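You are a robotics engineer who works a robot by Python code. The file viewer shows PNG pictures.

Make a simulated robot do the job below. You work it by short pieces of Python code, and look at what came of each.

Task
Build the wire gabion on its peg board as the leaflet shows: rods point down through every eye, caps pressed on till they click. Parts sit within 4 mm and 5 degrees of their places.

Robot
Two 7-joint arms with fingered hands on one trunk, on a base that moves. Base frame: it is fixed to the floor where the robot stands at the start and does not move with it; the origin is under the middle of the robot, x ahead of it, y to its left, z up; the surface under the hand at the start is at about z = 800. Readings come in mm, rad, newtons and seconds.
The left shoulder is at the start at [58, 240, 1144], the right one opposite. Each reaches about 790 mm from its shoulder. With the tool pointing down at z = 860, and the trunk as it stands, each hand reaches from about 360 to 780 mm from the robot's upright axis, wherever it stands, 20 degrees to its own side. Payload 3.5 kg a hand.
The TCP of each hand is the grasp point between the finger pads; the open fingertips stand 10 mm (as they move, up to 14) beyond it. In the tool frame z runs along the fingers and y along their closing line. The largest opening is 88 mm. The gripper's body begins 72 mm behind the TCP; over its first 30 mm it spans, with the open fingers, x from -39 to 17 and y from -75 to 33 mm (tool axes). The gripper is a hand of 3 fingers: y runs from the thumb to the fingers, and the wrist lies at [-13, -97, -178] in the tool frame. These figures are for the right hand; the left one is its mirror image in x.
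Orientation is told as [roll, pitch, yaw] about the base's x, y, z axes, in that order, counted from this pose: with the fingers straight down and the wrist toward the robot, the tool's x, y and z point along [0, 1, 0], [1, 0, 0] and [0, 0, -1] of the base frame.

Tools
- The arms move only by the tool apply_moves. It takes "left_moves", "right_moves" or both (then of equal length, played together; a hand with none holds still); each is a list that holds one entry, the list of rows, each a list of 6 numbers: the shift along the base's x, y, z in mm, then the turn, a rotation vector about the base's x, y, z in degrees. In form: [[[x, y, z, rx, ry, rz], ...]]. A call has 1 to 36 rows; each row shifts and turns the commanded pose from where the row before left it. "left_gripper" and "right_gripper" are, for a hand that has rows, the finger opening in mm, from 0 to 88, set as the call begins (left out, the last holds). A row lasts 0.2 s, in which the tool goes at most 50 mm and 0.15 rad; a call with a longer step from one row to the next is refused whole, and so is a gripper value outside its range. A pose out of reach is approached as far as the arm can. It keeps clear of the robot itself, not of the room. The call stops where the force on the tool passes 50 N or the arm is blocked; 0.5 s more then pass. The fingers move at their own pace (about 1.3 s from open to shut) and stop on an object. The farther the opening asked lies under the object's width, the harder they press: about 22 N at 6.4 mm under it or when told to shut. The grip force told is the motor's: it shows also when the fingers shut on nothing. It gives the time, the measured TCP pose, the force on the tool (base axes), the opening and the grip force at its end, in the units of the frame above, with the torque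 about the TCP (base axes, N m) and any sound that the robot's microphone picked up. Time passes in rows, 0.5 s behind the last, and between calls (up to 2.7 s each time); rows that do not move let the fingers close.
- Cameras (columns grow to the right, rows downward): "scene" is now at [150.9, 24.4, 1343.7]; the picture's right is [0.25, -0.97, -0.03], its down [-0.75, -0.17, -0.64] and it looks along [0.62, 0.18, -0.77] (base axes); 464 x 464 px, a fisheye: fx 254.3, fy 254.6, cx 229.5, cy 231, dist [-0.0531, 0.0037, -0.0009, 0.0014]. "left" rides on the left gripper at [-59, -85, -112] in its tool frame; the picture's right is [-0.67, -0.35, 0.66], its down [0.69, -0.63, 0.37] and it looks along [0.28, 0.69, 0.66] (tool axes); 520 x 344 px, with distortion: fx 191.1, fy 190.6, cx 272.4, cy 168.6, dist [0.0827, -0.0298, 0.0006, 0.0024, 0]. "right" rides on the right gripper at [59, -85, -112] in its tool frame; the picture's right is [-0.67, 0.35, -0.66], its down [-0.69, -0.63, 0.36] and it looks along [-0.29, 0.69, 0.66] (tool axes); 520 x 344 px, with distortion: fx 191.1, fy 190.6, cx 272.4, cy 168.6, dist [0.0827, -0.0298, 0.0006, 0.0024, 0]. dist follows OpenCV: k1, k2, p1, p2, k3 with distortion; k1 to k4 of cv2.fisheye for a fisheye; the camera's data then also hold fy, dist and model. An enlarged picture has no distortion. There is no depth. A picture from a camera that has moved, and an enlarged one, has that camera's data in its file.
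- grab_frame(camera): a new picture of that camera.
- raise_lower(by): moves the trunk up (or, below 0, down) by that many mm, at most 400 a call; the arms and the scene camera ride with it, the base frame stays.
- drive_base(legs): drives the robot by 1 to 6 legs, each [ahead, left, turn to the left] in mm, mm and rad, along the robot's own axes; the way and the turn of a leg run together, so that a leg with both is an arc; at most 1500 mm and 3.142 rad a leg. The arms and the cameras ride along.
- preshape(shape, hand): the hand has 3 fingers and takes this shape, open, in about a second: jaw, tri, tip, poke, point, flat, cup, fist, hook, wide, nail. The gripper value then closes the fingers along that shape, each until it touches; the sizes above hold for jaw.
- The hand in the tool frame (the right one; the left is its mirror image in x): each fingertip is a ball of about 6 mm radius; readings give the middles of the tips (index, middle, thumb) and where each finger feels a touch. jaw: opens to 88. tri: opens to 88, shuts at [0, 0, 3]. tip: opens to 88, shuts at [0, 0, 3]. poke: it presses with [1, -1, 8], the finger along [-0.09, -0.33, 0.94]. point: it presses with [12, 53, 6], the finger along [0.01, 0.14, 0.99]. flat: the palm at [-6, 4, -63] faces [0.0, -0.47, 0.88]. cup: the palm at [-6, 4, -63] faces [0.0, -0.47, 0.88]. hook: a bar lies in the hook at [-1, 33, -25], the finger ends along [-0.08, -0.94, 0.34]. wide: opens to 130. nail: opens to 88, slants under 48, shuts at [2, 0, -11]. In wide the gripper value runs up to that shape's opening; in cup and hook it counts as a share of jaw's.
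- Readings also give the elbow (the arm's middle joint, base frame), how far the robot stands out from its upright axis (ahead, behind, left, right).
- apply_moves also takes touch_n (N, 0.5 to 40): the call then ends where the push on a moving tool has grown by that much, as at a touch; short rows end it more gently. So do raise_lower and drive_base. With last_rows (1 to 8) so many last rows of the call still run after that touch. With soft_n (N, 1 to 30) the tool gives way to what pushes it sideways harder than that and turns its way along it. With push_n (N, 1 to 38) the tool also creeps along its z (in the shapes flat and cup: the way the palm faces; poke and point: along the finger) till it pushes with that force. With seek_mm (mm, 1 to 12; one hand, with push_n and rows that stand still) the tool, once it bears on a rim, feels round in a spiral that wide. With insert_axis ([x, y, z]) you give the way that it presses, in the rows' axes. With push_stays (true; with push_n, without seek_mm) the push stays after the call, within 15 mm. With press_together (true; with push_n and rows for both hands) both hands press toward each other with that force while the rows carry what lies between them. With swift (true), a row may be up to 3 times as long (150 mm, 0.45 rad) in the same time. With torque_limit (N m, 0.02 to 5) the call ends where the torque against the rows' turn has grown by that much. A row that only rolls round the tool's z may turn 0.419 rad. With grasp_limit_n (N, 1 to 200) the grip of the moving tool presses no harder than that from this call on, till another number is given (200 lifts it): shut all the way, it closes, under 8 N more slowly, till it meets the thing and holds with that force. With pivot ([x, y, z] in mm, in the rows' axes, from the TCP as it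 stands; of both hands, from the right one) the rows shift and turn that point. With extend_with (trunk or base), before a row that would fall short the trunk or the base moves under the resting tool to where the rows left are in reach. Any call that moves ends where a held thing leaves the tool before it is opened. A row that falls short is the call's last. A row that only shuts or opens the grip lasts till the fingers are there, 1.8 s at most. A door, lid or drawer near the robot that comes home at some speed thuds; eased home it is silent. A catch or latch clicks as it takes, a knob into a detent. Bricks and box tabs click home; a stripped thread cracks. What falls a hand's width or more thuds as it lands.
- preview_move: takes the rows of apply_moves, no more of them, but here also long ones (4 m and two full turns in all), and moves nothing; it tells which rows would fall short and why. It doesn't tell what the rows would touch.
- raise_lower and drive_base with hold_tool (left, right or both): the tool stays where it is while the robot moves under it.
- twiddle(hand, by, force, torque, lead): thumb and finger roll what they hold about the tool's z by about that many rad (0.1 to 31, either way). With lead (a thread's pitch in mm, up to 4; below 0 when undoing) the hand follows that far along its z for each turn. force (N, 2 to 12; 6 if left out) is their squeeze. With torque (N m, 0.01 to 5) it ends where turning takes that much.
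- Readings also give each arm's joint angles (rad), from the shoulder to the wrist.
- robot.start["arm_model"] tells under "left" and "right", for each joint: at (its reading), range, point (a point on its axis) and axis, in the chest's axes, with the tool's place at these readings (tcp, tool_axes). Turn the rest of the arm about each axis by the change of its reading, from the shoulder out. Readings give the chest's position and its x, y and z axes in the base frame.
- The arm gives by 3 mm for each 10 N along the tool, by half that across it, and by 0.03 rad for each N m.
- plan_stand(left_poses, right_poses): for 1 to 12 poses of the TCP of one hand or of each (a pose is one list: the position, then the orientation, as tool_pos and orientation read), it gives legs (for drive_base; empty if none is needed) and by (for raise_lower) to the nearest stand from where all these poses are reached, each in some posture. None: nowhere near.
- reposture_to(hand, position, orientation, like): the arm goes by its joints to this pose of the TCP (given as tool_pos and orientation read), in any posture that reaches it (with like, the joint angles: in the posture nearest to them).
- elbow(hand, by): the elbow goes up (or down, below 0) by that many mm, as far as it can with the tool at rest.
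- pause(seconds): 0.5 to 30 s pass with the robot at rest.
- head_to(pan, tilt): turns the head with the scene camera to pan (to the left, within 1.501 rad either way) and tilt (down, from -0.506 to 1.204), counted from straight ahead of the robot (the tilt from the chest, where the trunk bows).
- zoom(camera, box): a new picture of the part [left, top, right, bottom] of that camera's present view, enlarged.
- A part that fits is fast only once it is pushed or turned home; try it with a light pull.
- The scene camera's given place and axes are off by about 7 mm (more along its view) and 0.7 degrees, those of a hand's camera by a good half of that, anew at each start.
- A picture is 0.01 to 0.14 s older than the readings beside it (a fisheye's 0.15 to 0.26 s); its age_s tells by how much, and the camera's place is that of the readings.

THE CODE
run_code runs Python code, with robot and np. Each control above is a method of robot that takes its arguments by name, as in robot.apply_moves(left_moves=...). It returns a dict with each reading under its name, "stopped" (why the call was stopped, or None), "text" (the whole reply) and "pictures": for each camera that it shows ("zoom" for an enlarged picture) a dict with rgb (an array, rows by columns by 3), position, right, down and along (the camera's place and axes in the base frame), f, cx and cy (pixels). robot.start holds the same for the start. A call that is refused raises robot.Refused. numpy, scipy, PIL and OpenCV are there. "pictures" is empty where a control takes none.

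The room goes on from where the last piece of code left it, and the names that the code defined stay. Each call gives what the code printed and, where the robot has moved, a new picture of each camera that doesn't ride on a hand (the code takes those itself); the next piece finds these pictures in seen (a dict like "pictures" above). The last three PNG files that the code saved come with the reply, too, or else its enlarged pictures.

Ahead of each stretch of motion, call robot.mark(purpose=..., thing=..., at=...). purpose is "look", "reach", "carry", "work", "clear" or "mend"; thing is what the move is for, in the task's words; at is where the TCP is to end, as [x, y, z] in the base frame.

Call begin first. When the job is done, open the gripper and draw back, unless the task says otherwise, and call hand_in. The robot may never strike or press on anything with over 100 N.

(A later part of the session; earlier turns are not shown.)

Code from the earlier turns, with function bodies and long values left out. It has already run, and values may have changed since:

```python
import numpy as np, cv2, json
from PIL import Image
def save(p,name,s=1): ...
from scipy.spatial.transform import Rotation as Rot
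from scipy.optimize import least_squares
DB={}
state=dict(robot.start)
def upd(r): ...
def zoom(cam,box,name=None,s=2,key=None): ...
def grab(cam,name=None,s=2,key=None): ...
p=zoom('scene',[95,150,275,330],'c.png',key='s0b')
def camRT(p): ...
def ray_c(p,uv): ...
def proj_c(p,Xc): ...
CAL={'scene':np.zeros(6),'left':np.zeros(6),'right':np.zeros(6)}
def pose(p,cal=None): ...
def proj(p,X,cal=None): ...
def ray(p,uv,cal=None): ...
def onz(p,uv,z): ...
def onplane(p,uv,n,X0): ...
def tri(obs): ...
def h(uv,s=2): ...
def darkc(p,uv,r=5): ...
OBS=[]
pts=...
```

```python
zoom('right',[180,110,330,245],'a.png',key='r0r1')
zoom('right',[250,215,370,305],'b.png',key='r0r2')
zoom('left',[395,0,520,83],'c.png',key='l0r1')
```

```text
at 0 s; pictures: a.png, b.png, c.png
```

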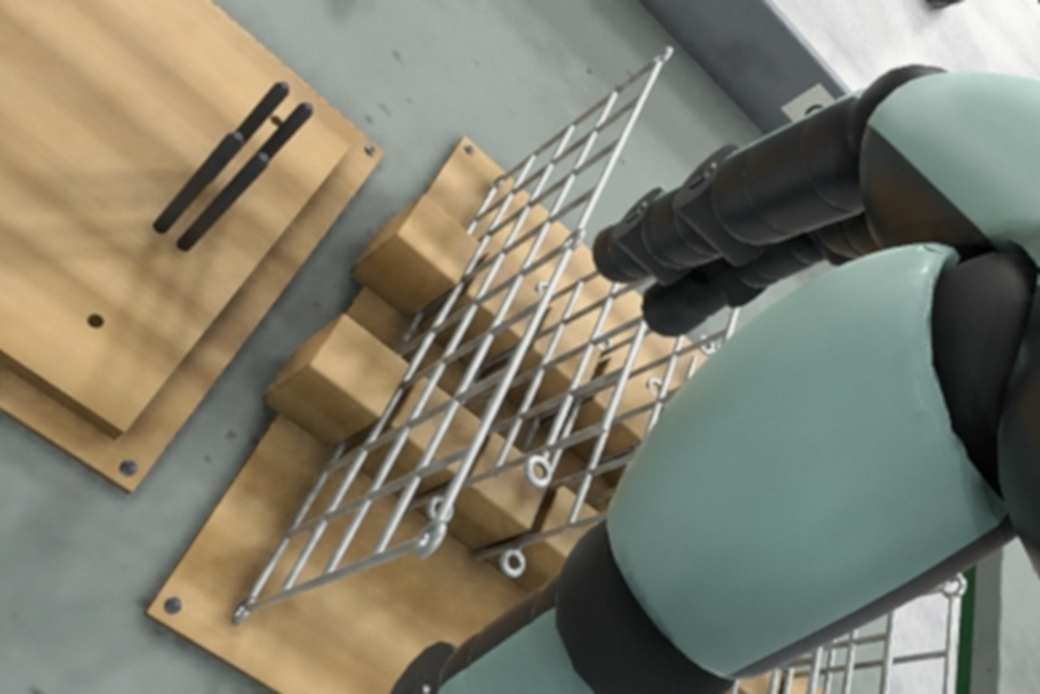

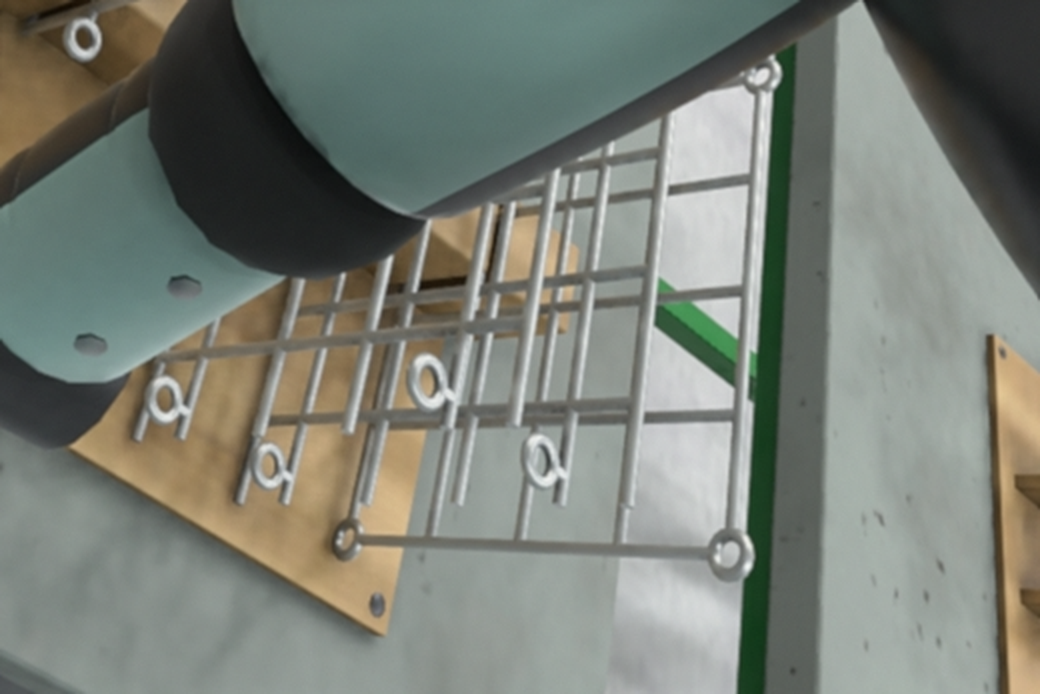

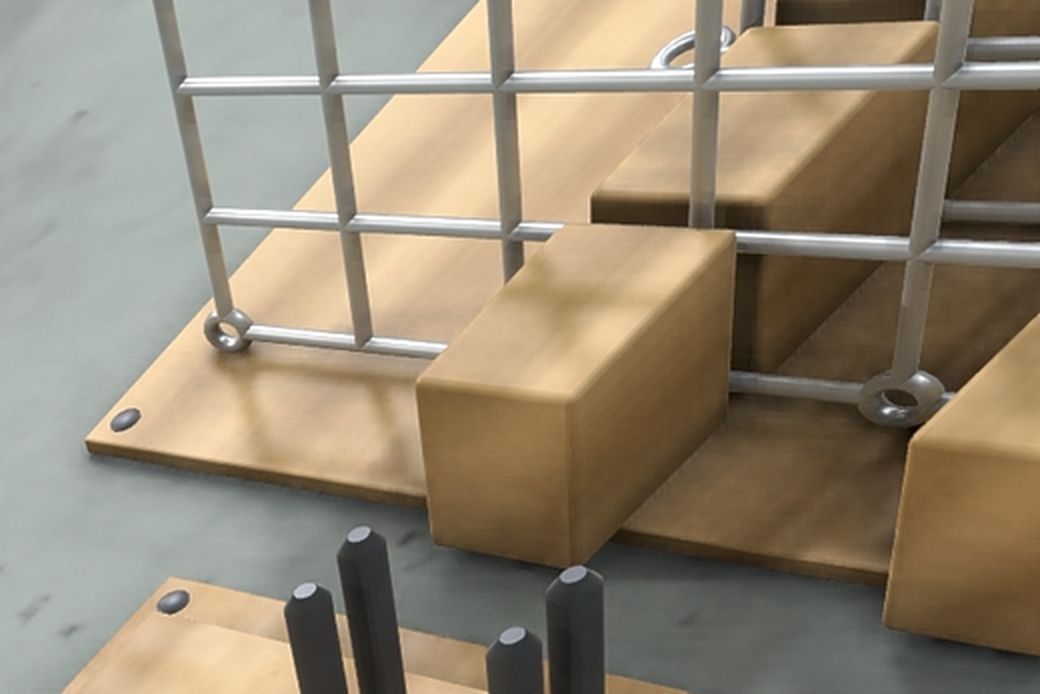

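```python
RAW={'scene':(464,464),'left':(520,344),'right':(520,344)}
cnt=[0]
def zat(cam,X,half=None,raw=None,name=None,s=2,key=None):
    raw=raw or grab(cam)
    u=proj(raw,X)[0]; W,H=RAW[cam]
    hw=half or (W/12); hh=hw*H/W
    if not(0<=u[0]<W and 0<=u[1]<H): return None
    l=np.clip(u[0]-hw,0,W-2*hw); t=np.clip(u[1]-hh,0,H-2*hh)
    box=[round(l),round(t),round(l+2*hw),round(t+2*hh)]
    if key is None: cnt[0]+=1; key='z%d'%cnt[0]
    p=zoom(cam,box,name,s,key); p['key']=key; return p
def blob(p,X,rad=4,search=25):
    # dark blob near projection of X
    g=np.asarray(p['rgb']).astype(float); g=g[:,:,0]
    u=proj(p,X)[0]; R,t=pose(p); zc=((np.array(X)-t)@R)[2]; rp=rad*p['f']/zc
    k=int(rp*5)|1; bg=cv2.medianBlur(g.astype(np.uint8),max(k,5)).astype(float)
    m=(g<0.62*bg).astype(np.uint8)
    n,lab,st,ce=cv2.connectedComponentsWithStats(m)
    best=None
    for i in range(1,n):
        a=st[i,4]
        if a<0.25*np.pi*rp*rp or a>3.5*np.pi*rp*rp: continue
        d=np.linalg.norm(ce[i]-u)
        if d<search and (best is None or d<best[0]): best=(d,i)
    if best is None: return None
    mk=(lab==best[1]).astype(np.uint8)
    cs,_=cv2.findContours(mk,cv2.RETR_EXTERNAL,cv2.CHAIN_APPROX_NONE)
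    mk2=np.zeros_like(mk); cv2.fillConvexPoly(mk2,cv2.convexHull(cs[0]),1)
    yy,xx=np.nonzero(mk2); return np.array([xx.mean(),yy.mean()])
def montage(items,name,sz=60,s=2,cols=8):
    tiles=[]
    for p,u,lab in items:
        im=np.asarray(p['rgb']).astype(np.uint8); M=np.array([[s,0,-(u[0]-sz/2)*s],[0,s,-(u[1]-sz/2)*s]],float)
        t=cv2.warpAffine(im,M,(int(sz*s),int(sz*s)),flags=cv2.INTER_CUBIC); c=int(sz*s/2)
        cv2.drawMarker(t,(c,c),(255,0,0),cv2.MARKER_CROSS,7,1); cv2.putText(t,lab,(2,11),0,0.4,(255,255,0),1); tiles.append(t)
    while len(tiles)%cols: tiles.append(np.zeros_like(tiles[0]))
    Image.fromarray(np.vstack([np.hstack(tiles[i:i+cols]) for i in range(0,len(tiles),cols)])).save(name)
LM={'hFL':[448.9,426,825.6],'hFM':[461.2,266.3,830.4],'hFR':[474.3,110.1,833.4],'hBL':[608.8,442,824.2],'hBM':[621,282,829],'hBR':[633,124,833],
'sFL':[402.7,474.2,811.8],'sFR':[437.4,56.1,821.1],'sBL':[644.4,497.6,812],'sBR':[677,80,820]}
p=DB['s0r1']; print('rack FL',tri([(p,h((79,877))),(DB['r0r1'],h((173,605)))]))
print('rack FR',tri([(DB['s0r2'],h((803,783))),(DB['r0r2'],h((377,604)))]))
print('rack BL',tri([(DB['l0r1'],h((125,419))),(DB['r0r1'],h((468,150)))]))
LM['rFL']=tri([(p,h((79,877))),(DB['r0r1'],h((173,605)))])[0]
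LM['rFR']=tri([(DB['s0r2'],h((803,783))),(DB['r0r2'],h((377,604)))])[0]
LM['rBL']=tri([(DB['l0r1'],h((125,419))),(DB['r0r1'],h((468,150)))])[0]
FO=[];items=[]
for cam in RAW:
    raw=grab(cam)
    for n,X in LM.items():
        p=zat(cam,X,raw=raw)
        if p is None: continue
        u=blob(p,X,4)
        if u is not None: FO.append((n,p['key'],u)); items.append((p,u,cam[0]+' '+n))
montage(items,'a.png')
```

```text
rack FL (array([411.1,   0.7, 803.8]), array([3.5, 3.5]))
rack FR (array([ 440.8, -347.1,  811.2]), array([3., 3.]))
rack BL (array([732.4,  37.2, 824.3]), array([1.9, 1.9]))
at 0 s; pictures: a.png
```

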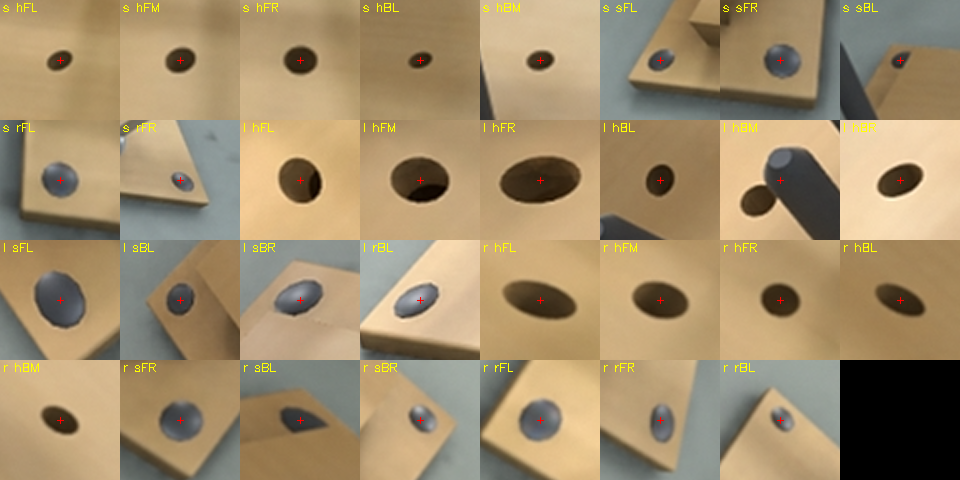

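```python
FO=[o for o in FO if not((o[0]=='hBM' and DB[o[1]]['cam']=='left') or (o[0]=='sBL' and DB[o[1]]['cam']!='left'))]
for n,k,u in OBS:
    if n[0] in 'pc' and n not in LM: LM[n]=tri([(DB[k2],u2) for n2,k2,u2 in OBS if n2==n])[0]
ALL=[(n,k,u,0.4 if n[0]=='h' else 0.8) for n,k,u in FO]+[(n,k,u,0.8) for n,k,u in OBS if n[0] in 'pc']
def BA(ALL,extra=None,verbose=True):
    names=sorted({o[0] for o in ALL}); idx={n:i for i,n in enumerate(names)}
    x0=np.r_[CAL['scene'],CAL['left'],CAL['right'],np.array([LM[n] for n in names],float).ravel()]
    def unpack(x): return {'scene':x[:6],'left':x[6:12],'right':x[12:18]},{n:x[18+3*i:21+3*i] for n,i in idx.items()}
    def res(x):
        cal,L=unpack(x); r=[]
        for n,k,u,s in ALL: r+=list((proj(DB[k],L[n],cal)[0]-u)/s)
        r+=list(cal['scene'][:3]/0.008)+list(cal['scene'][3:]/5)
        for c in('left','right'): r+=list(cal[c][:3]/0.005)+list(cal[c][3:]/2.5)
        for grp,s in ((['hFL','hFM','hFR','hBL','hBM','hBR'],0.05),(['sFL','sFR','sBL','sBR','rFL','rFR','rBL','rBR'],0.3),([n for n in names if n[0]=='p'],0.5),([n for n in names if n[0]=='c'],0.5)):
            zs=np.array([L[n][2] for n in grp if n in L])
            if len(zs): r+=list((zs-zs.mean())/s)
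        if all(n in L for n in ['hFL','hFM','hFR','hBL','hBM','hBR']):
            r+=list((L['hFL']+L['hFR']-2*L['hFM'])/0.1)+list((L['hBL']+L['hBR']-2*L['hBM'])/0.1)+list((L['hBL']-L['hFL']-L['hBR']+L['hFR'])/0.1)
            r.append((L['hBM']-L['hFM'])@(L['hFL']-L['hFR'])/320/0.1)
        if extra: r+=list(extra(L))
        return np.array(r)
    s=least_squares(res,x0,x_scale=np.r_[np.tile([1e-3]*3+[1]*3,3),np.ones(len(x0)-18)],loss='soft_l1',f_scale=2)
    cal,L=unpack(s.x); CAL.update(cal); LM.update(L)
    if verbose:
        print('rms',np.sqrt(np.mean(s.fun**2)))
        for c in cal: print(c,np.degrees(cal[c][:3]).round(2).tolist(),cal[c][3:])
        C=np.linalg.inv(s.jac.T@s.jac); sd=np.sqrt(np.diag(C))
        for n in names: print(n,L[n],sd[18+3*idx[n]:21+3*idx[n]])
    return s
s=BA(ALL)
print(np.linalg.norm(LM['hFL']-LM['hFR']),np.linalg.norm(LM['hFL']-LM['hBL']))
```

```text
rms 0.45401319406976204
scene [-0.31, 0.31, 0.1] [-9.7 -3.5  0.3]
left [0.09, 0.09, -0.25] [3.1 1.  3.6]
right [0.08, -0.15, -0.0] [ 4.   0.3 -2.7]
c1 [859.5 344.8 826.9] [10.   3.9  7.3]
c2 [887.  227.  826.9] [10.5  3.   7.3]
c3 [798.5 230.3 826.9] [9.  2.8 7.3]
c4 [761.2 161.9 826.9] [8.5 2.7 7.3]
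c5 [953.2 363.3 826.9] [11.7  4.3  7.3]
hBL [597.3 434.5 838. ] [5.8 4.4 6.8]
hBM [611.6 280.6 838. ] [5.9 2.7 6.8]
hBR [625.8 126.6 838. ] [6.1 2.4 6.8]
hFL [443.3 420.2 838. ] [3.7 4.1 6.8]
hFM [457.6 266.3 838. ] [3.8 2.4 6.8]
hFR [471.8 112.4 838. ] [4.  2.4 6.8]
pL1 [499.6 431.3 929.6] [4.4 4.3 5.6]
pL2 [501.5 418.3 929.5] [4.5 4.2 5.6]
pL3 [537.7 434.7 929.6] [5.  4.4 5.6]
pL4 [539.1 421.6 929.6] [5.  4.2 5.6]
pM1 [514.2 278.  929.5] [4.6 2.6 5.5]
pM2 [515.1 264.9 929.6] [4.6 2.5 5.5]
pM3 [551.6 281.4 929.5] [5.1 2.7 5.5]
pM4 [552.8 267.9 929.5] [5.1 2.6 5.5]
pR1 [528.2 124.2 929.5] [4.8 2.4 5.5]
pR2 [529.6 111.3 929.5] [4.8 2.5 5.5]
pR3 [566.1 128.1 929.5] [5.3 2.4 5.5]
pR4 [567.4 115.  929.5] [5.3 2.5 5.5]
rBL [732.1  36.7 825. ] [7.8 3.4 7.1]
rFL [402.    5.9 825. ] [3.2 3.4 7.1]
rFR [ 434.  -334.4  825. ] [3.9 8.3 7.1]
sBL [632.8 488.3 825. ] [6.4 5.2 7.1]
sBR [670.1  80.7 825. ] [6.8 2.8 7.1]
sFL [398.1 466.6 825. ] [3.2 4.8 7.1]
sFR [435.9  58.8 825. ] [3.6 2.8 7.1]
309.1566150441542 154.6639262029836
at 0 s; pictures: none, as the robot has not moved
```

```python
def T(*o):
    X,e=tri([(DB[k],h(u)) for k,u in o]); return X,e
rx=(LM['rBL']-LM['rFL']); rx/=np.linalg.norm(rx); ry=np.array([-rx[1],rx[0],0]); print('rack yaw',np.degrees(np.arctan2(rx[1],rx[0])))
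def rk(X): d=X-LM['rFL']; return np.array([d@rx,d@ry,d[2]])
for n,o in {'floor top near eye':[('s0r1',(360,402)),('r0r1',(431,540))],'floor bot near eye':[('s0r1',(213,840)),('r0r1',(242,611))],
 'floor bot far eye':[('l0r1',(228,331)),('r0r1',(497,184))],
 'c1 near top eye':[('s0r1',(575,223)),('r0r1',(539,470))],'c2 near low eye':[('s0r1',(712,474)),('r0r1',(513,562))],'c1 near low eye':[('s0r1',(473,448)),('r0r1',(438,508))],
 'w1 near low eye':[('s0r2',(310,640)),('r0r2',(164,399))],'w2 near low eye':[('s0r2',(500,663)),('r0r2',(269,465))],
 'w1 near top eye':[('s0r2',(524,420)),('r0r2',(428,382))],'w2 near top eye':[('s0r2',(758,445)),('r0r2',(541,460))],
 'w1 h0':[('s0r2',(318,702)),('r0r2',(139,438))],'w1 h1':[('s0r2',(355,668)),('r0r2',(182,435))],'w1 h2':[('s0r2',(422,606)),('r0r2',(257,437))],'w1 h3':[('s0r2',(497,537)),('r0r2',(347,430))],
 'w1 h4':[('s0r2',(583,455)),('r0r2',(448,428))],'w1 h5':[('s0r2',(640,402)),('r0r2',(514,422))],
 'w2 h0':[('s0r2',(505,726)),('r0r2',(241,500))],'w2 h1':[('s0r2',(548,693)),('r0r2',(286,501))],'w2 h2':[('s0r2',(628,631)),('r0r2',(366,503))],'w2 h3':[('s0r2',(718,561)),('r0r2',(458,502))],
 'w2 h4':[('s0r2',(821,479)),('r0r2',(560,503))],'w2 h5':[('s0r2',(891,426)),('r0r2',(628,505))],
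 'lid near low':[('s0r2',(696,718)),('r0r2',(348,538))],'lid mid top':[('s0r3',(841,598)),('r0r2',(762,75))]}.items():
    X,e=T(*o); print(n,X,e,rk(X))
zoom('scene',[380,215,440,275],'a.png',key='s0r6')
zoom('scene',[270,165,345,240],'b.png',key='s0r4')
zoom('right',[200,215,400,348],'c.png')
```

```text
rack yaw 5.327431979289812
floor top near eye [414.4 -18.8 987.9] [0. 0.] [ 10.1 -25.8 162.9]
floor bot near eye [418.3 -20.8 821.8] [0.4 0.4] [ 13.8 -28.1  -3.2]
floor bot far eye [725.    9.1 829.3] [0.2 0.2] [321.9 -26.8   4.3]
c1 near top eye [498.8 -62.7 941.8] [0.1 0.1] [ 90.1 -77.3 116.8]
c2 near low eye [ 502.6 -109.6  864.6] [0. 0.] [  89.5 -124.3   39.6]
c1 near low eye [499.7 -61.2 862. ] [0.5 0.5] [ 91.  -75.9  37. ]
w1 near low eye [ 433.7 -202.3  848.2] [0. 0.] [  12.2 -210.2   23.2]
w2 near low eye [ 437.8 -249.9  849.3] [0.1 0.1] [  11.9 -258.1   24.3]
w1 near top eye [ 432.4 -198.7  966.6] [0.1 0.1] [  11.3 -206.5  141.6]
w2 near top eye [ 437.2 -247.   966.3] [0.1 0.1] [  11.6 -255.   141.3]
w1 h0 [ 426.1 -211.3  829.3] [0.3 0.3] [   3.8 -218.5    4.3]
w1 h1 [ 427.2 -212.1  850.2] [0.3 0.3] [   4.8 -219.4   25.2]
w1 h2 [ 425.  -209.9  890.8] [0.5 0.5] [   2.9 -217.    65.7]
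w1 h3 [ 426.8 -211.1  926.4] [0.1 0.1] [   4.6 -218.4  101.4]
w1 h4 [ 425.5 -209.1  967.2] [0.1 0.1] [   3.4 -216.2  142.2]
w1 h5 [ 427.  -210.1  988.3] [0.4 0.4] [   4.8 -217.4  163.3]
w2 h0 [ 431.5 -260.5  827.4] [0.3 0.3] [   4.7 -268.     2.4]
w2 h1 [ 431.1 -259.8  850.9] [0.3 0.3] [   4.3 -267.3   25.9]
w2 h2 [ 430.6 -258.9  889.5] [0.1 0.1] [   3.9 -266.3   64.5]
w2 h3 [ 431.3 -258.9  927.2] [0.2 0.2] [   4.6 -266.4  102.2]
w2 h4 [ 430.9 -257.6  966.5] [0.1 0.1] [   4.3 -265.   141.5]
w2 h5 [ 430.3 -256.9  990.1] [0.1 0.1] [   3.8 -264.3  165. ]
lid near low [ 443.3 -308.2  831. ] [0.2 0.2] [  11.9 -316.6    6. ]
lid mid top [ 597.2 -293.3  986.5] [0.3 0.3] [ 166.6 -316.   161.5]
Traceback (most recent call last):
  File "code10", line 19, in <module>
    zoom('right',[200,215,400,348],'c.png')
    ~~~~^^^^^^^^^^^^^^^^^^^^^^^^^^^^^^^^^^^
  File "code4", line 12, in zoom
    z=robot.zoom(camera=cam,box=[int(b) for b in box]); p=dict(z['pictures']['zoom'])
Refused: 348 is not a number from 0 to 344
at 0 s; pictures: a.png, b.png
```

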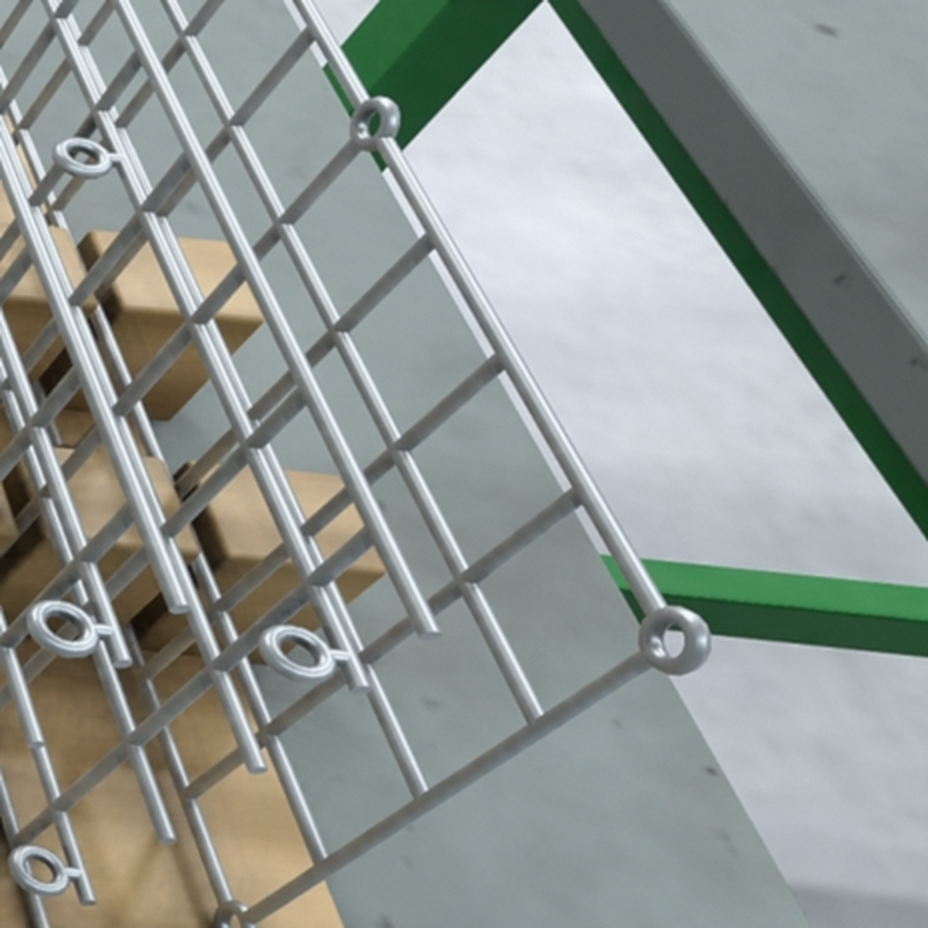

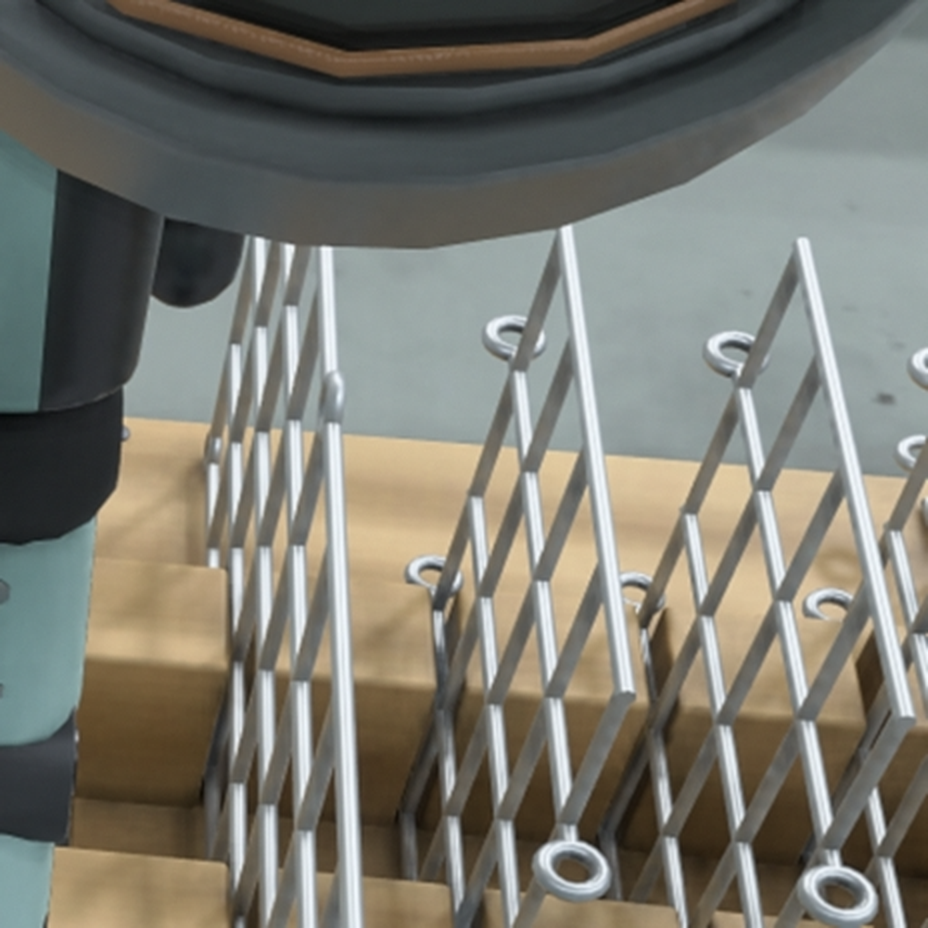

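```python
s0=DB['s0']
print('table edge',onz(s0,[(15,266),(130,303),(230,321),(330,328),(430,324)],815))
print('table edge l',onz(DB['l0b'],h([(780,690),(1030,505)]),815))
print('table edge r',onz(DB['r0b'],h([(10,470),(440,690)]),815))
print('far edge',onz(DB['r0b'],h([(700,10),(1035,365)]),815))
for z in (150,250,350): print('base front',z,onz(s0,[(190,380),(250,380),(318,398)],z)[:,:2].ravel(), onz(DB['r0'],h([(80,560),(243,645)]),z)[:,:2].ravel())
def mmpp(p,X): R,t=pose(p); return ((np.array(X)-t)@R)[2]/p['f']
print('lid eye',70/2*mmpp(DB['s0r6'],[440,-308,987]),'wire',20/2*mmpp(DB['s0r6'],[460,-306,987]))
print('cross eye',76/2*mmpp(DB['s0r1'],[499,-62,942]),37/2*mmpp(DB['s0r1'],[499,-62,942]),'wire',20/2*mmpp(DB['s0r1'],[450,-16,987]))
print('floor eye',85/2*mmpp(DB['l0r1'],[570,-5,832]))
zoom('scene',[15,190,95,270],'a.png',key='s0rod')
zoom('left',[200,270,320,344],'b.png',key='l0rod')
AM=robot.start['arm_model']
def fk(side,q):
    m=AM[side]; R=np.eye(3); t=np.zeros(3); pts=[]
    for a,p_,q0,qi in zip(m['axis'],m['point'],m['at'],q):
        a=np.array(a)/np.linalg.norm(a); p_=np.array(p_); Ri=Rot.from_rotvec(a*(qi-q0)).as_matrix()
        pts.append(R@p_+t); t=t+R@(p_-Ri@p_); R=R@Ri
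    A=np.array(m['tool_axes']).T; U,_,Vt=np.linalg.svd(A); A=U@Vt
    return R@np.array(m['tcp'])+t,R@A,np.array(pts)
R0=np.array([[0,1,0],[1,0,0],[0,0,-1.]]).T
def o2R(o): return Rot.from_euler('xyz',o).as_matrix()@R0
def R2o(R): return Rot.from_matrix(R@R0.T).as_euler('xyz')
def tool(side,st=None):
    st=st or state; return np.array(st[side+'_tool_pos'],float),o2R(st[side+'_orientation'])
def chest(st=None):
    st=st or state; return np.array(st['chest position'],float),np.array(st['chest axes']).T
c,C=chest()
for sd in('left','right'):
    t,R,_=fk(sd,state[sd+'_joint angles']); print(sd,c+C@t,state[sd+'_tool_pos'],R2o(C@R).round(3).tolist())
zoom('scene',[0,60,130,190],'c.png',key='s0lh')
```

```text
table edge [[ 256.6  855.2  815. ]
 [ 304.8  337.   815. ]
 [ 328.4   94.5  815. ]
 [ 350.7 -131.1  815. ]
 [ 379.  -444.4  815. ]]
table edge l [[304.5 313.  815. ]
 [320.4 182.6 815. ]]
table edge r [[305.9 340.2 815. ]
 [325.4 155.4 815. ]]
far edge [[ 986.4  554.4  815. ]
 [1039.8    4.7  815. ]]
base front 150 [ 205.5  273.1  275.9    7.8  228.9 -327.3] [ 209.6  170.1  212.7 -148. ]
base front 250 [ 200.9  253.2  265.5   10.1  222.4 -297. ] [ 213.7  163.   216.5 -126.9]
base front 350 [ 196.4  233.2  255.1   12.3  215.9 -266.8] [ 217.8  155.9  220.4 -105.7]
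lid eye 14.5988876692657 wire 4.305486004241737
cross eye 14.44740437626463 7.033604762128833 wire 3.3781969826254032
floor eye 18.396318367108073
left [ 413.   374.4 1144.9] [416.9, 375.8, 1143.1] [0.001, -0.004, -0.0]
right [ 337.2   31.1 1161.9] [341.1, 32.9, 1160.7] [0.001, 0.0, 0.0]
at 0 s; pictures: a.png, b.png, c.png
```

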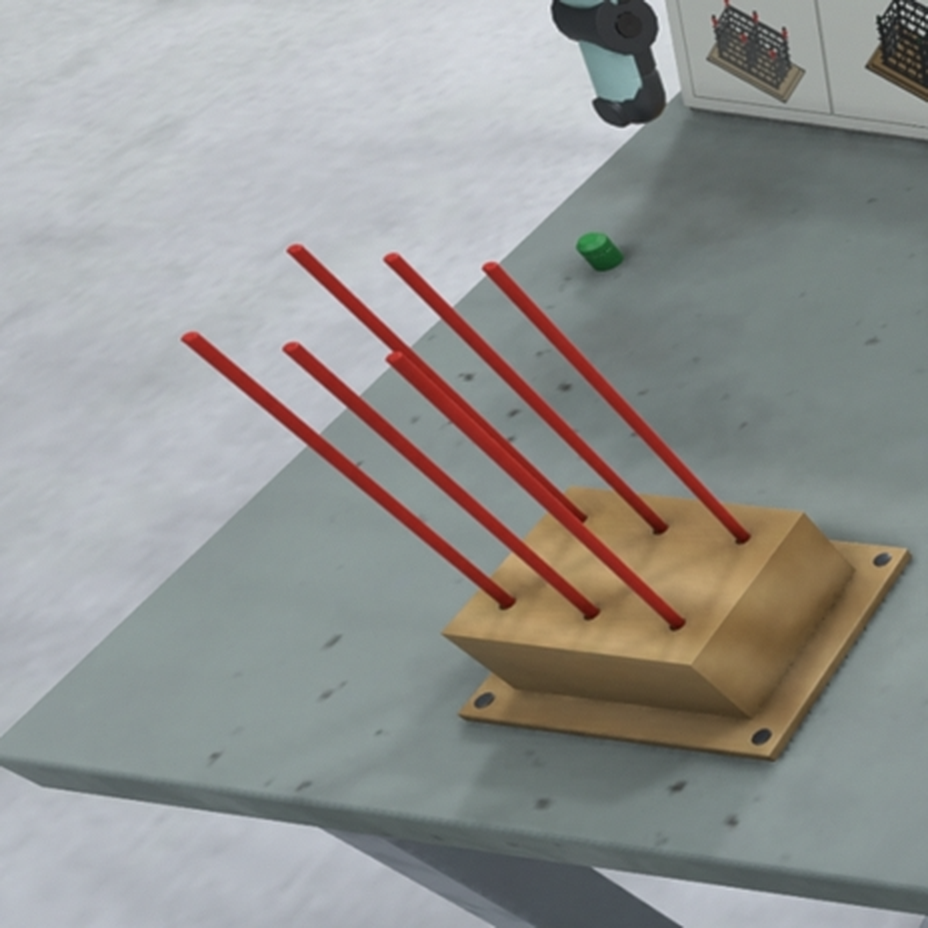

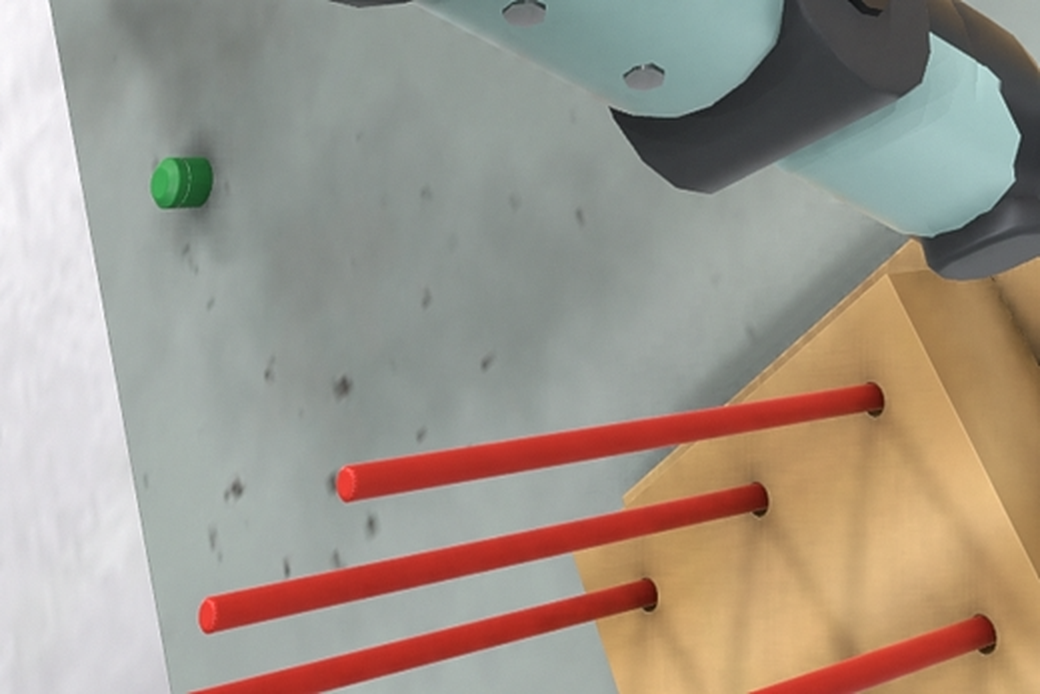

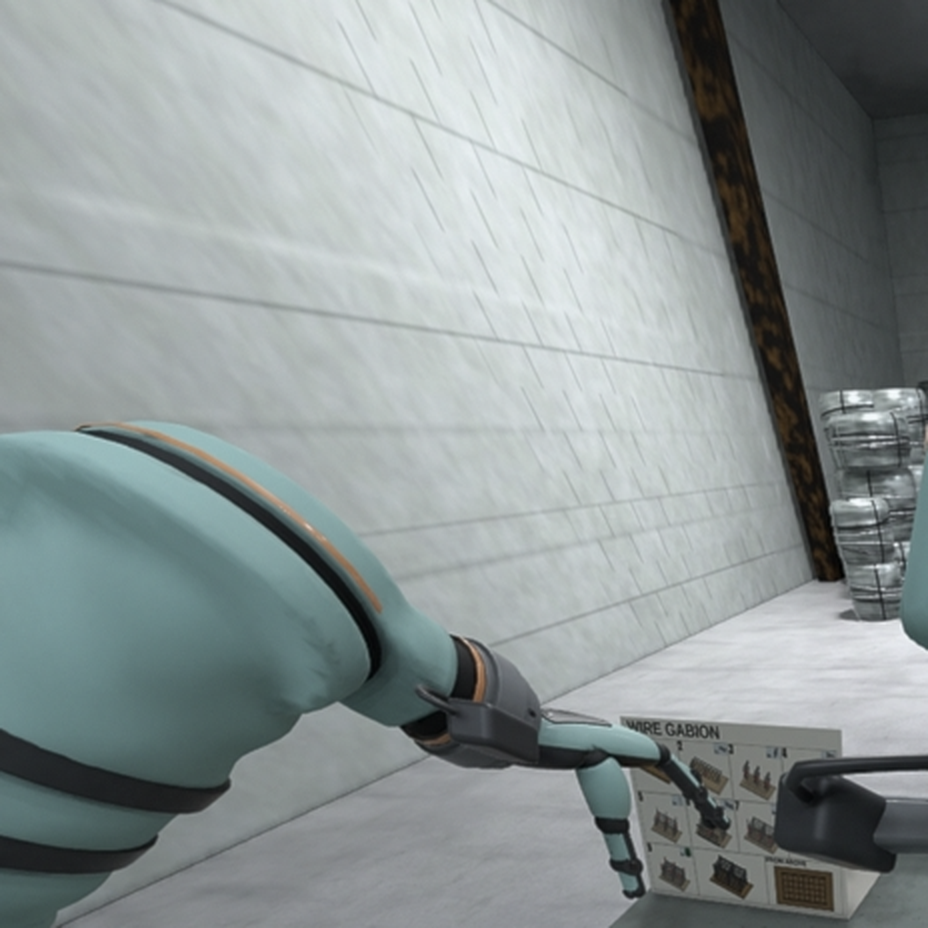

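```python
def rectify(p,O,e1,e2,r1,r2,s=4,grid=10,name=None):
    a=np.arange(r1[0],r1[1],1/s); b=np.arange(r2[0],r2[1],1/s); A,B=np.meshgrid(a,b)
    X=np.array(O)+A[...,None]*np.array(e1)+B[...,None]*np.array(e2)
    uv=proj(p,X.reshape(-1,3)).reshape(A.shape+(2,)).astype(np.float32)
    im=cv2.remap(np.asarray(p['rgb']).astype(np.uint8),uv[...,0],uv[...,1],cv2.INTER_CUBIC)
    if grid:
        ov=im.copy()
        for v in np.arange(np.ceil(r1[0]/grid)*grid,r1[1],grid):
            x=int(round((v-r1[0])*s)); cv2.line(ov,(x,0),(x,im.shape[0]),(255,255,0) if v else (255,0,0),1)
        for v in np.arange(np.ceil(r2[0]/grid)*grid,r2[1],grid):
            y=int(round((v-r2[0])*s)); cv2.line(ov,(0,y),(im.shape[1],y),(255,255,0) if v else (255,0,0),1)
        im=cv2.addWeighted(im,0.7,ov,0.3,0)
        st=grid*(2 if grid*s<35 else 1)
        for v in np.arange(np.ceil(r1[0]/st)*st,r1[1],st): cv2.putText(im,'%d'%v,(int((v-r1[0])*s)+1,10),0,0.35,(255,0,255),1)
        for v in np.arange(np.ceil(r2[0]/st)*st,r2[1],st): cv2.putText(im,'%d'%v,(0,int((v-r2[0])*s)-1),0,0.35,(255,0,255),1)
    if name: Image.fromarray(im).save(name)
    return im
p=zoom('scene',[15,100,115,200],key='s0lh2')
t,R=tool('left')
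rectify(p,t-R[:,0]*6,R[:,1],R[:,2],(-130,90),(-170,30),s=4,name='a.png')
p=grab('left'); rectify(p,t-R[:,0]*6,R[:,1],R[:,2],(-90,90),(-120,30),s=5,name='b.png')
p=grab('right'); t,R=tool('right'); rectify(p,t+R[:,0]*6,R[:,1],R[:,2],(-90,90),(-120,30),s=5,name='c.png')
```

```text
at 0 s; pictures: a.png, b.png, c.png
```

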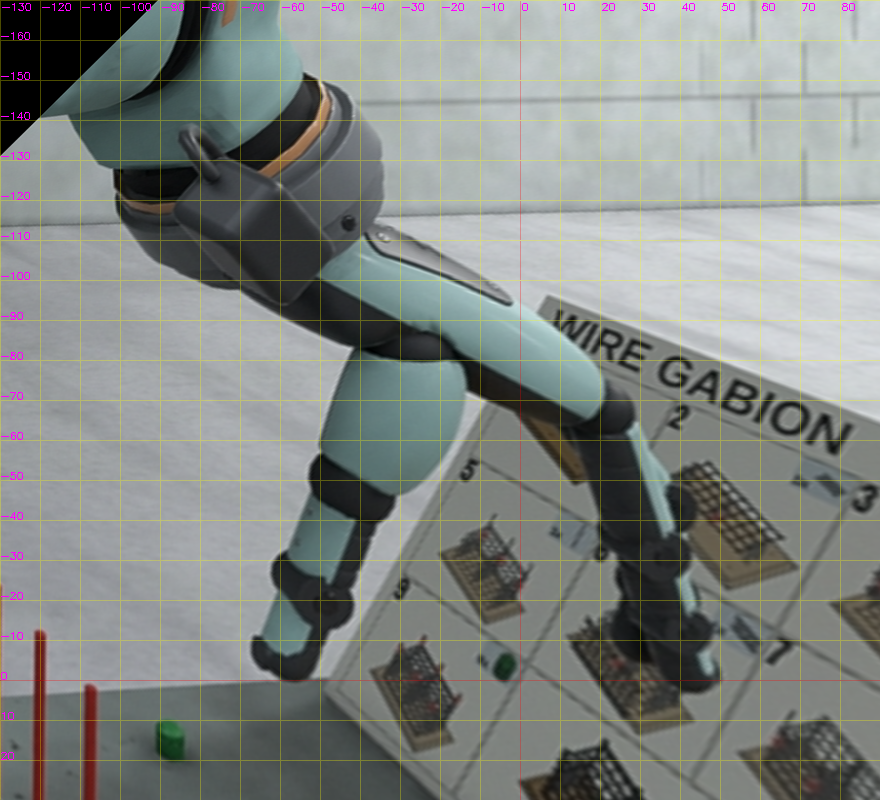

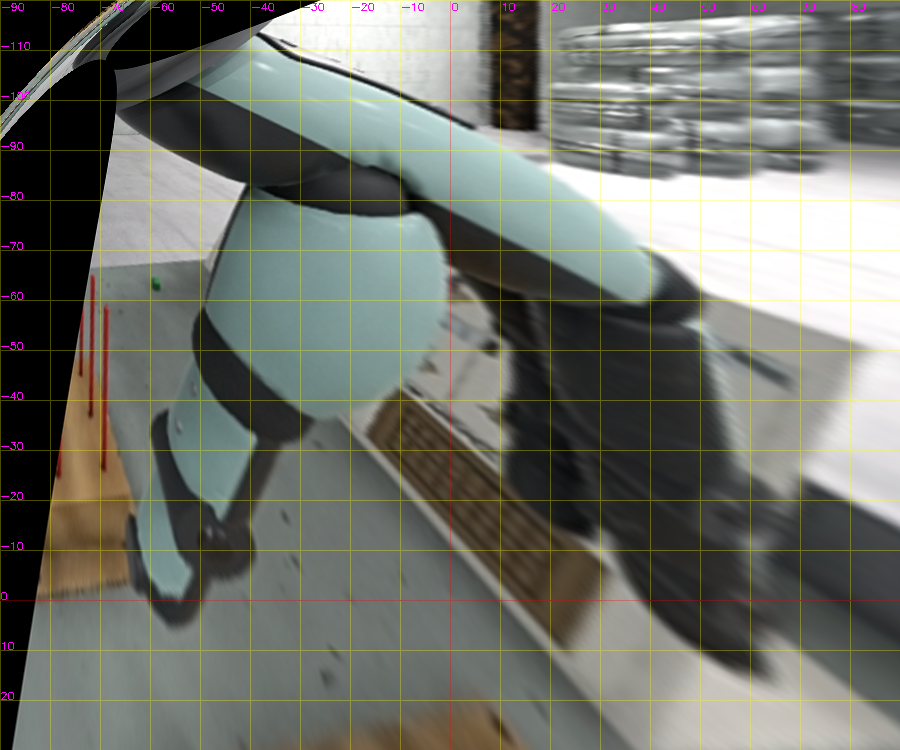

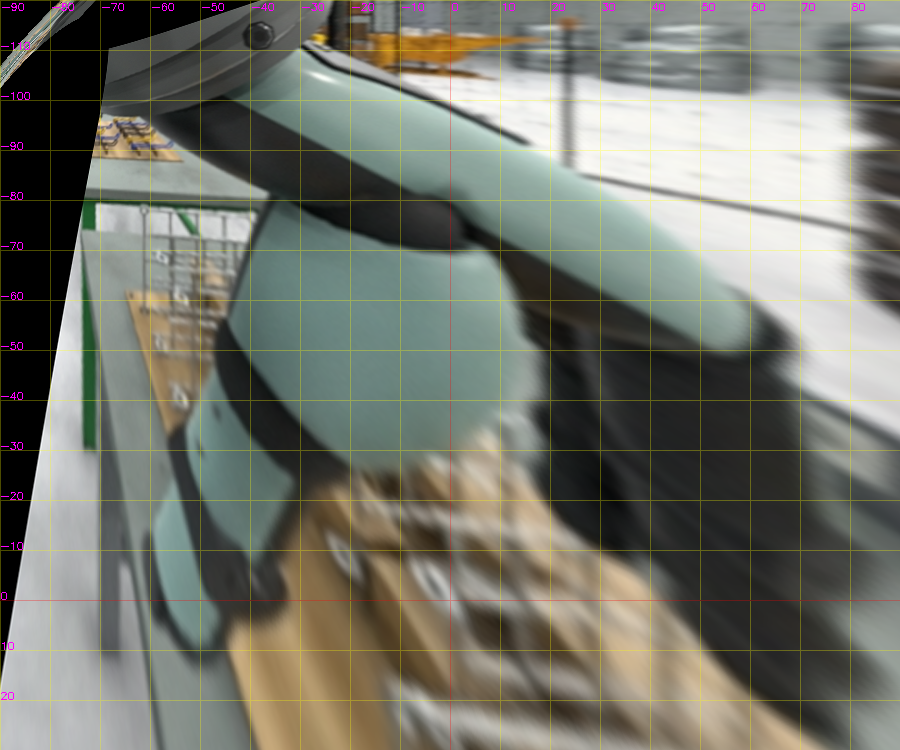

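```python
def Rz(d): return Rot.from_euler('z',d,degrees=True).as_matrix()
def Rax(a,d): a=np.array(a,float); return Rot.from_rotvec(a/np.linalg.norm(a)*np.radians(d)).as_matrix()
def down(yaw): return Rz(yaw)@R0
def ik(side,t,R,c,C,q0=None,n=8,seed=0):
    rng=np.random.default_rng(seed); rg=np.array(AM[side]['range']); tc=C.T@(t-c); Rc=C.T@R; out=[]
    mid=rg.mean(1); hw=(rg[:,1]-rg[:,0])/2
    def f(q):
        a,B,_=fk(side,q); return np.r_[(a-tc)/100,Rot.from_matrix(B@Rc.T).as_rotvec(),0.02*((q-mid)/hw)**3]
    for i in range(n):
        s=np.clip(q0,rg[:,0]+1e-3,rg[:,1]-1e-3) if (q0 is not None and i==0) else rng.uniform(rg[:,0],rg[:,1])
        r=least_squares(f,s,bounds=(rg[:,0],rg[:,1]),max_nfev=60)
        e=np.linalg.norm(r.fun[:6]); out.append((e,np.min(np.minimum(r.x-rg[:,0],rg[:,1]-r.x)),r.x))
    return out
def wristd(side,t,R,c,C):
    w=t+R@np.array([13 if side=='left' else -13,-97,-178.]); sh=c+C@np.array([42.9,236*(1 if side=='left' else -1),2]); return np.linalg.norm(w-sh)
Y=5.3
ex=Rz(Y)[:,0]; ey=Rz(Y)[:,1]; ez=np.array([0,0,1.])
Rfl=np.c_[-ez,ex,-ey]   # left hand, fingers to the right
Rlid=np.c_[ez,ex,ey]
K={'L floor pick':('left',[512,-11,930],Rfl),'L floor place':('left',[510,330,845],down(Y-90)),
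'L c1 pick':('left',[575,-55,985],down(Y-90)),'L c1 place':('left',[520,427,1100],down(Y-90)),
'R c pick':('right',[580,-103,985],down(Y+90)),'R cM place':('right',[535,273,1100],down(Y+90)),'R cL place':('right',[520,427,1100],down(Y+90)),
'R w1 pick':('right',[588,-196,990],down(Y-90)),'R w1 place':('right',[622,282,1000],down(Y)),'R w2 pick':('right',[592,-244,990],down(Y+90)),'R w2 place':('right',[447,265,1000],down(Y)),
'R lid pick':('right',[578,-295,930],Rlid),'R lid place':('right',[515,254,1000],down(Y+90)),
'L rod':('left',[400,650,1000],down(Y)),'L rodBR':('left',[626,127,1180],down(Y)),'L rodFL':('left',[443,420,1180],down(Y)),'L rodFR':('left',[472,112,1180],down(Y))}
c0,C0=chest()
for st in [(0,0,0),(60,140,5.3),(100,170,5.3),(100,240,5.3)]:
    c=np.array([st[0],st[1],0])+Rz(st[2])@(c0-[1.7,1.9,0]); C=Rz(st[2])@C0
    print(st,{k:int(wristd(s_,np.array(t,float),R,c,C)) for k,(s_,t,R) in K.items()})
print(onz(s0,[(108,333),(97,312),(338,366),(365,348)],0))
for k,(s_,t,R) in K.items(): print(k,np.linalg.det(R),R2o(R).round(2).tolist())
```

```text
(0, 0, 0) {'L floor pick': 419, 'L floor place': 512, 'L c1 pick': 559, 'L c1 place': 567, 'R c pick': 549, 'R cM place': 664, 'R cL place': 759, 'R w1 pick': 529, 'R w1 place': 685, 'R w2 pick': 569, 'R w2 place': 564, 'R lid pick': 555, 'R lid place': 623, 'L rod': 486, 'L rodBR': 531, 'L rodFL': 407, 'L rodFR': 403}
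(60, 140, 5.3) {'L floor pick': 441, 'L floor place': 441, 'L c1 pick': 592, 'L c1 place': 474, 'R c pick': 479, 'R cM place': 516, 'R cL place': 600, 'R w1 pick': 431, 'R w1 place': 525, 'R w2 pick': 540, 'R w2 place': 397, 'R lid pick': 579, 'R lid place': 472, 'L rod': 346, 'L rodBR': 546, 'L rodFL': 334, 'L rodFR': 442}
(100, 170, 5.3) {'L floor pick': 431, 'L floor place': 400, 'L c1 pick': 579, 'L c1 place': 429, 'R c pick': 448, 'R cM place': 468, 'R cL place': 552, 'R w1 pick': 393, 'R w1 place': 475, 'R w2 pick': 520, 'R w2 place': 351, 'R lid pick': 577, 'R lid place': 423, 'L rod': 298, 'L rodBR': 530, 'L rodFL': 303, 'L rodFR': 437}
(100, 240, 5.3) {'L floor pick': 476, 'L floor place': 403, 'L c1 pick': 625, 'L c1 place': 416, 'R c pick': 475, 'R cM place': 437, 'R cL place': 505, 'R w1 pick': 406, 'R w1 place': 431, 'R w2 pick': 561, 'R w2 place': 293, 'R lid pick': 630, 'R lid place': 391, 'L rod': 245, 'L rodBR': 570, 'L rodFL': 308, 'L rodFR': 487}
[[ 304.5  861.4    0. ]
 [ 402.5 1000.7    0. ]
 [ 432.  -459.6    0. ]
 [ 550.5 -624.2    0. ]]
L floor pick 1.0 [-1.57, 0.0, 0.09]
L floor place 0.9999999999999999 [0.0, 0.0, -1.48]
L c1 pick 0.9999999999999999 [0.0, 0.0, -1.48]
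L c1 place 0.9999999999999999 [0.0, 0.0, -1.48]
R c pick 1.0 [0.0, 0.0, 1.66]
R cM place 1.0 [0.0, 0.0, 1.66]
R cL place 1.0 [0.0, 0.0, 1.66]
R w1 pick 0.9999999999999999 [0.0, 0.0, -1.48]
R w1 place 0.9999999999999999 [0.0, 0.0, 0.09]
R w2 pick 1.0 [0.0, 0.0, 1.66]
R w2 place 0.9999999999999999 [0.0, 0.0, 0.09]
R lid pick 1.0 [1.57, 0.0, 0.09]
R lid place 1.0 [0.0, 0.0, 1.66]
L rod 0.9999999999999999 [0.0, 0.0, 0.09]
L rodBR 0.9999999999999999 [0.0, 0.0, 0.09]
L rodFL 0.9999999999999999 [0.0, 0.0, 0.09]
L rodFR 0.9999999999999999 [0.0, 0.0, 0.09]
at 0 s; pictures: none, as the robot has not moved
```

```python
p=DB['r0']
for x in (100,130,160,190,220):
    print(x,proj(p,[[x,y,815] for y in(-100,0,100)]).ravel())
p=DB['l0']
for x in (100,130,160,190,220):
    print(x,proj(p,[[x,y,815] for y in(-100,0,100)]).ravel())
import inspect
print([m for m in dir(robot) if not m.startswith('_')])
print(robot.plan_stand(left_poses=[list(map(float,K[k][1]))+R2o(K[k][2]).tolist() for k in K if k[0]=='L' and 'c1' not in k],right_poses=[list(map(float,K[k][1]))+R2o(K[k][2]).tolist() for k in K if k[0]=='R'])['text'])
```

```text
100 [109.6 452.5  55.4 410.6  56.2 324.8]
130 [118.3 436.4  55.2 404.8   5.  352. ]
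160 [132.  412.   69.4 383.5   4.  343.1]
190 [146.6 386.   87.8 358.5  20.7 322.9]
220 [160.6 361.3 106.4 333.9  42.5 300.5]
100 [-1.8e+10 -6.2e+08 -5.9e+06 -9.3e+05 -2.0e+05 -6.2e+04]
130 [-28208196.8   -177686.3   -541099.7    -68740.4    -40320.1    -11232.3]
160 [-1710075.     40807.6   -98889.     -9334.6   -10402.8    -2482.8]
190 [-268481.6   14913.7  -25306.8   -1446.7   -2813.1    -493. ]
220 [-65341.5   5882.1  -7613.1    -60.9   -514.1     28.1]
['Refused', 'start']
legs: None
by: None
at 0 s; pictures: scene
```

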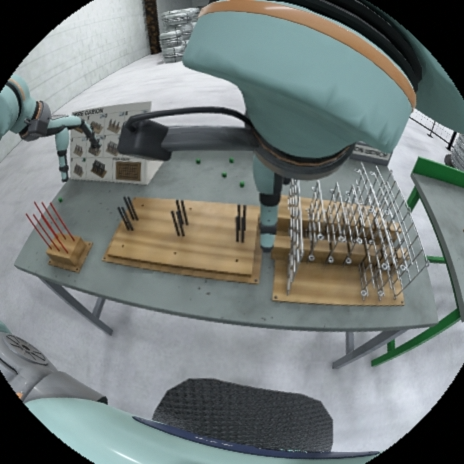

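```python
zoom('scene',[130,250,344,464],'a.png',key='s0base')
zoom('right',[0,230,170,344],'b.png',key='r0base')
zoom('left',[400,250,520,344],'c.png',key='l0base')
print(onz(s0,[(230,380),(230,425),(250,440)],815))
```

```text
[[197.8  61.9 815. ]
 [ 99.3  37.4 815. ]
 [ 73.6  -9.1 815. ]]
at 0 s; pictures: a.png, b.png, c.png
```

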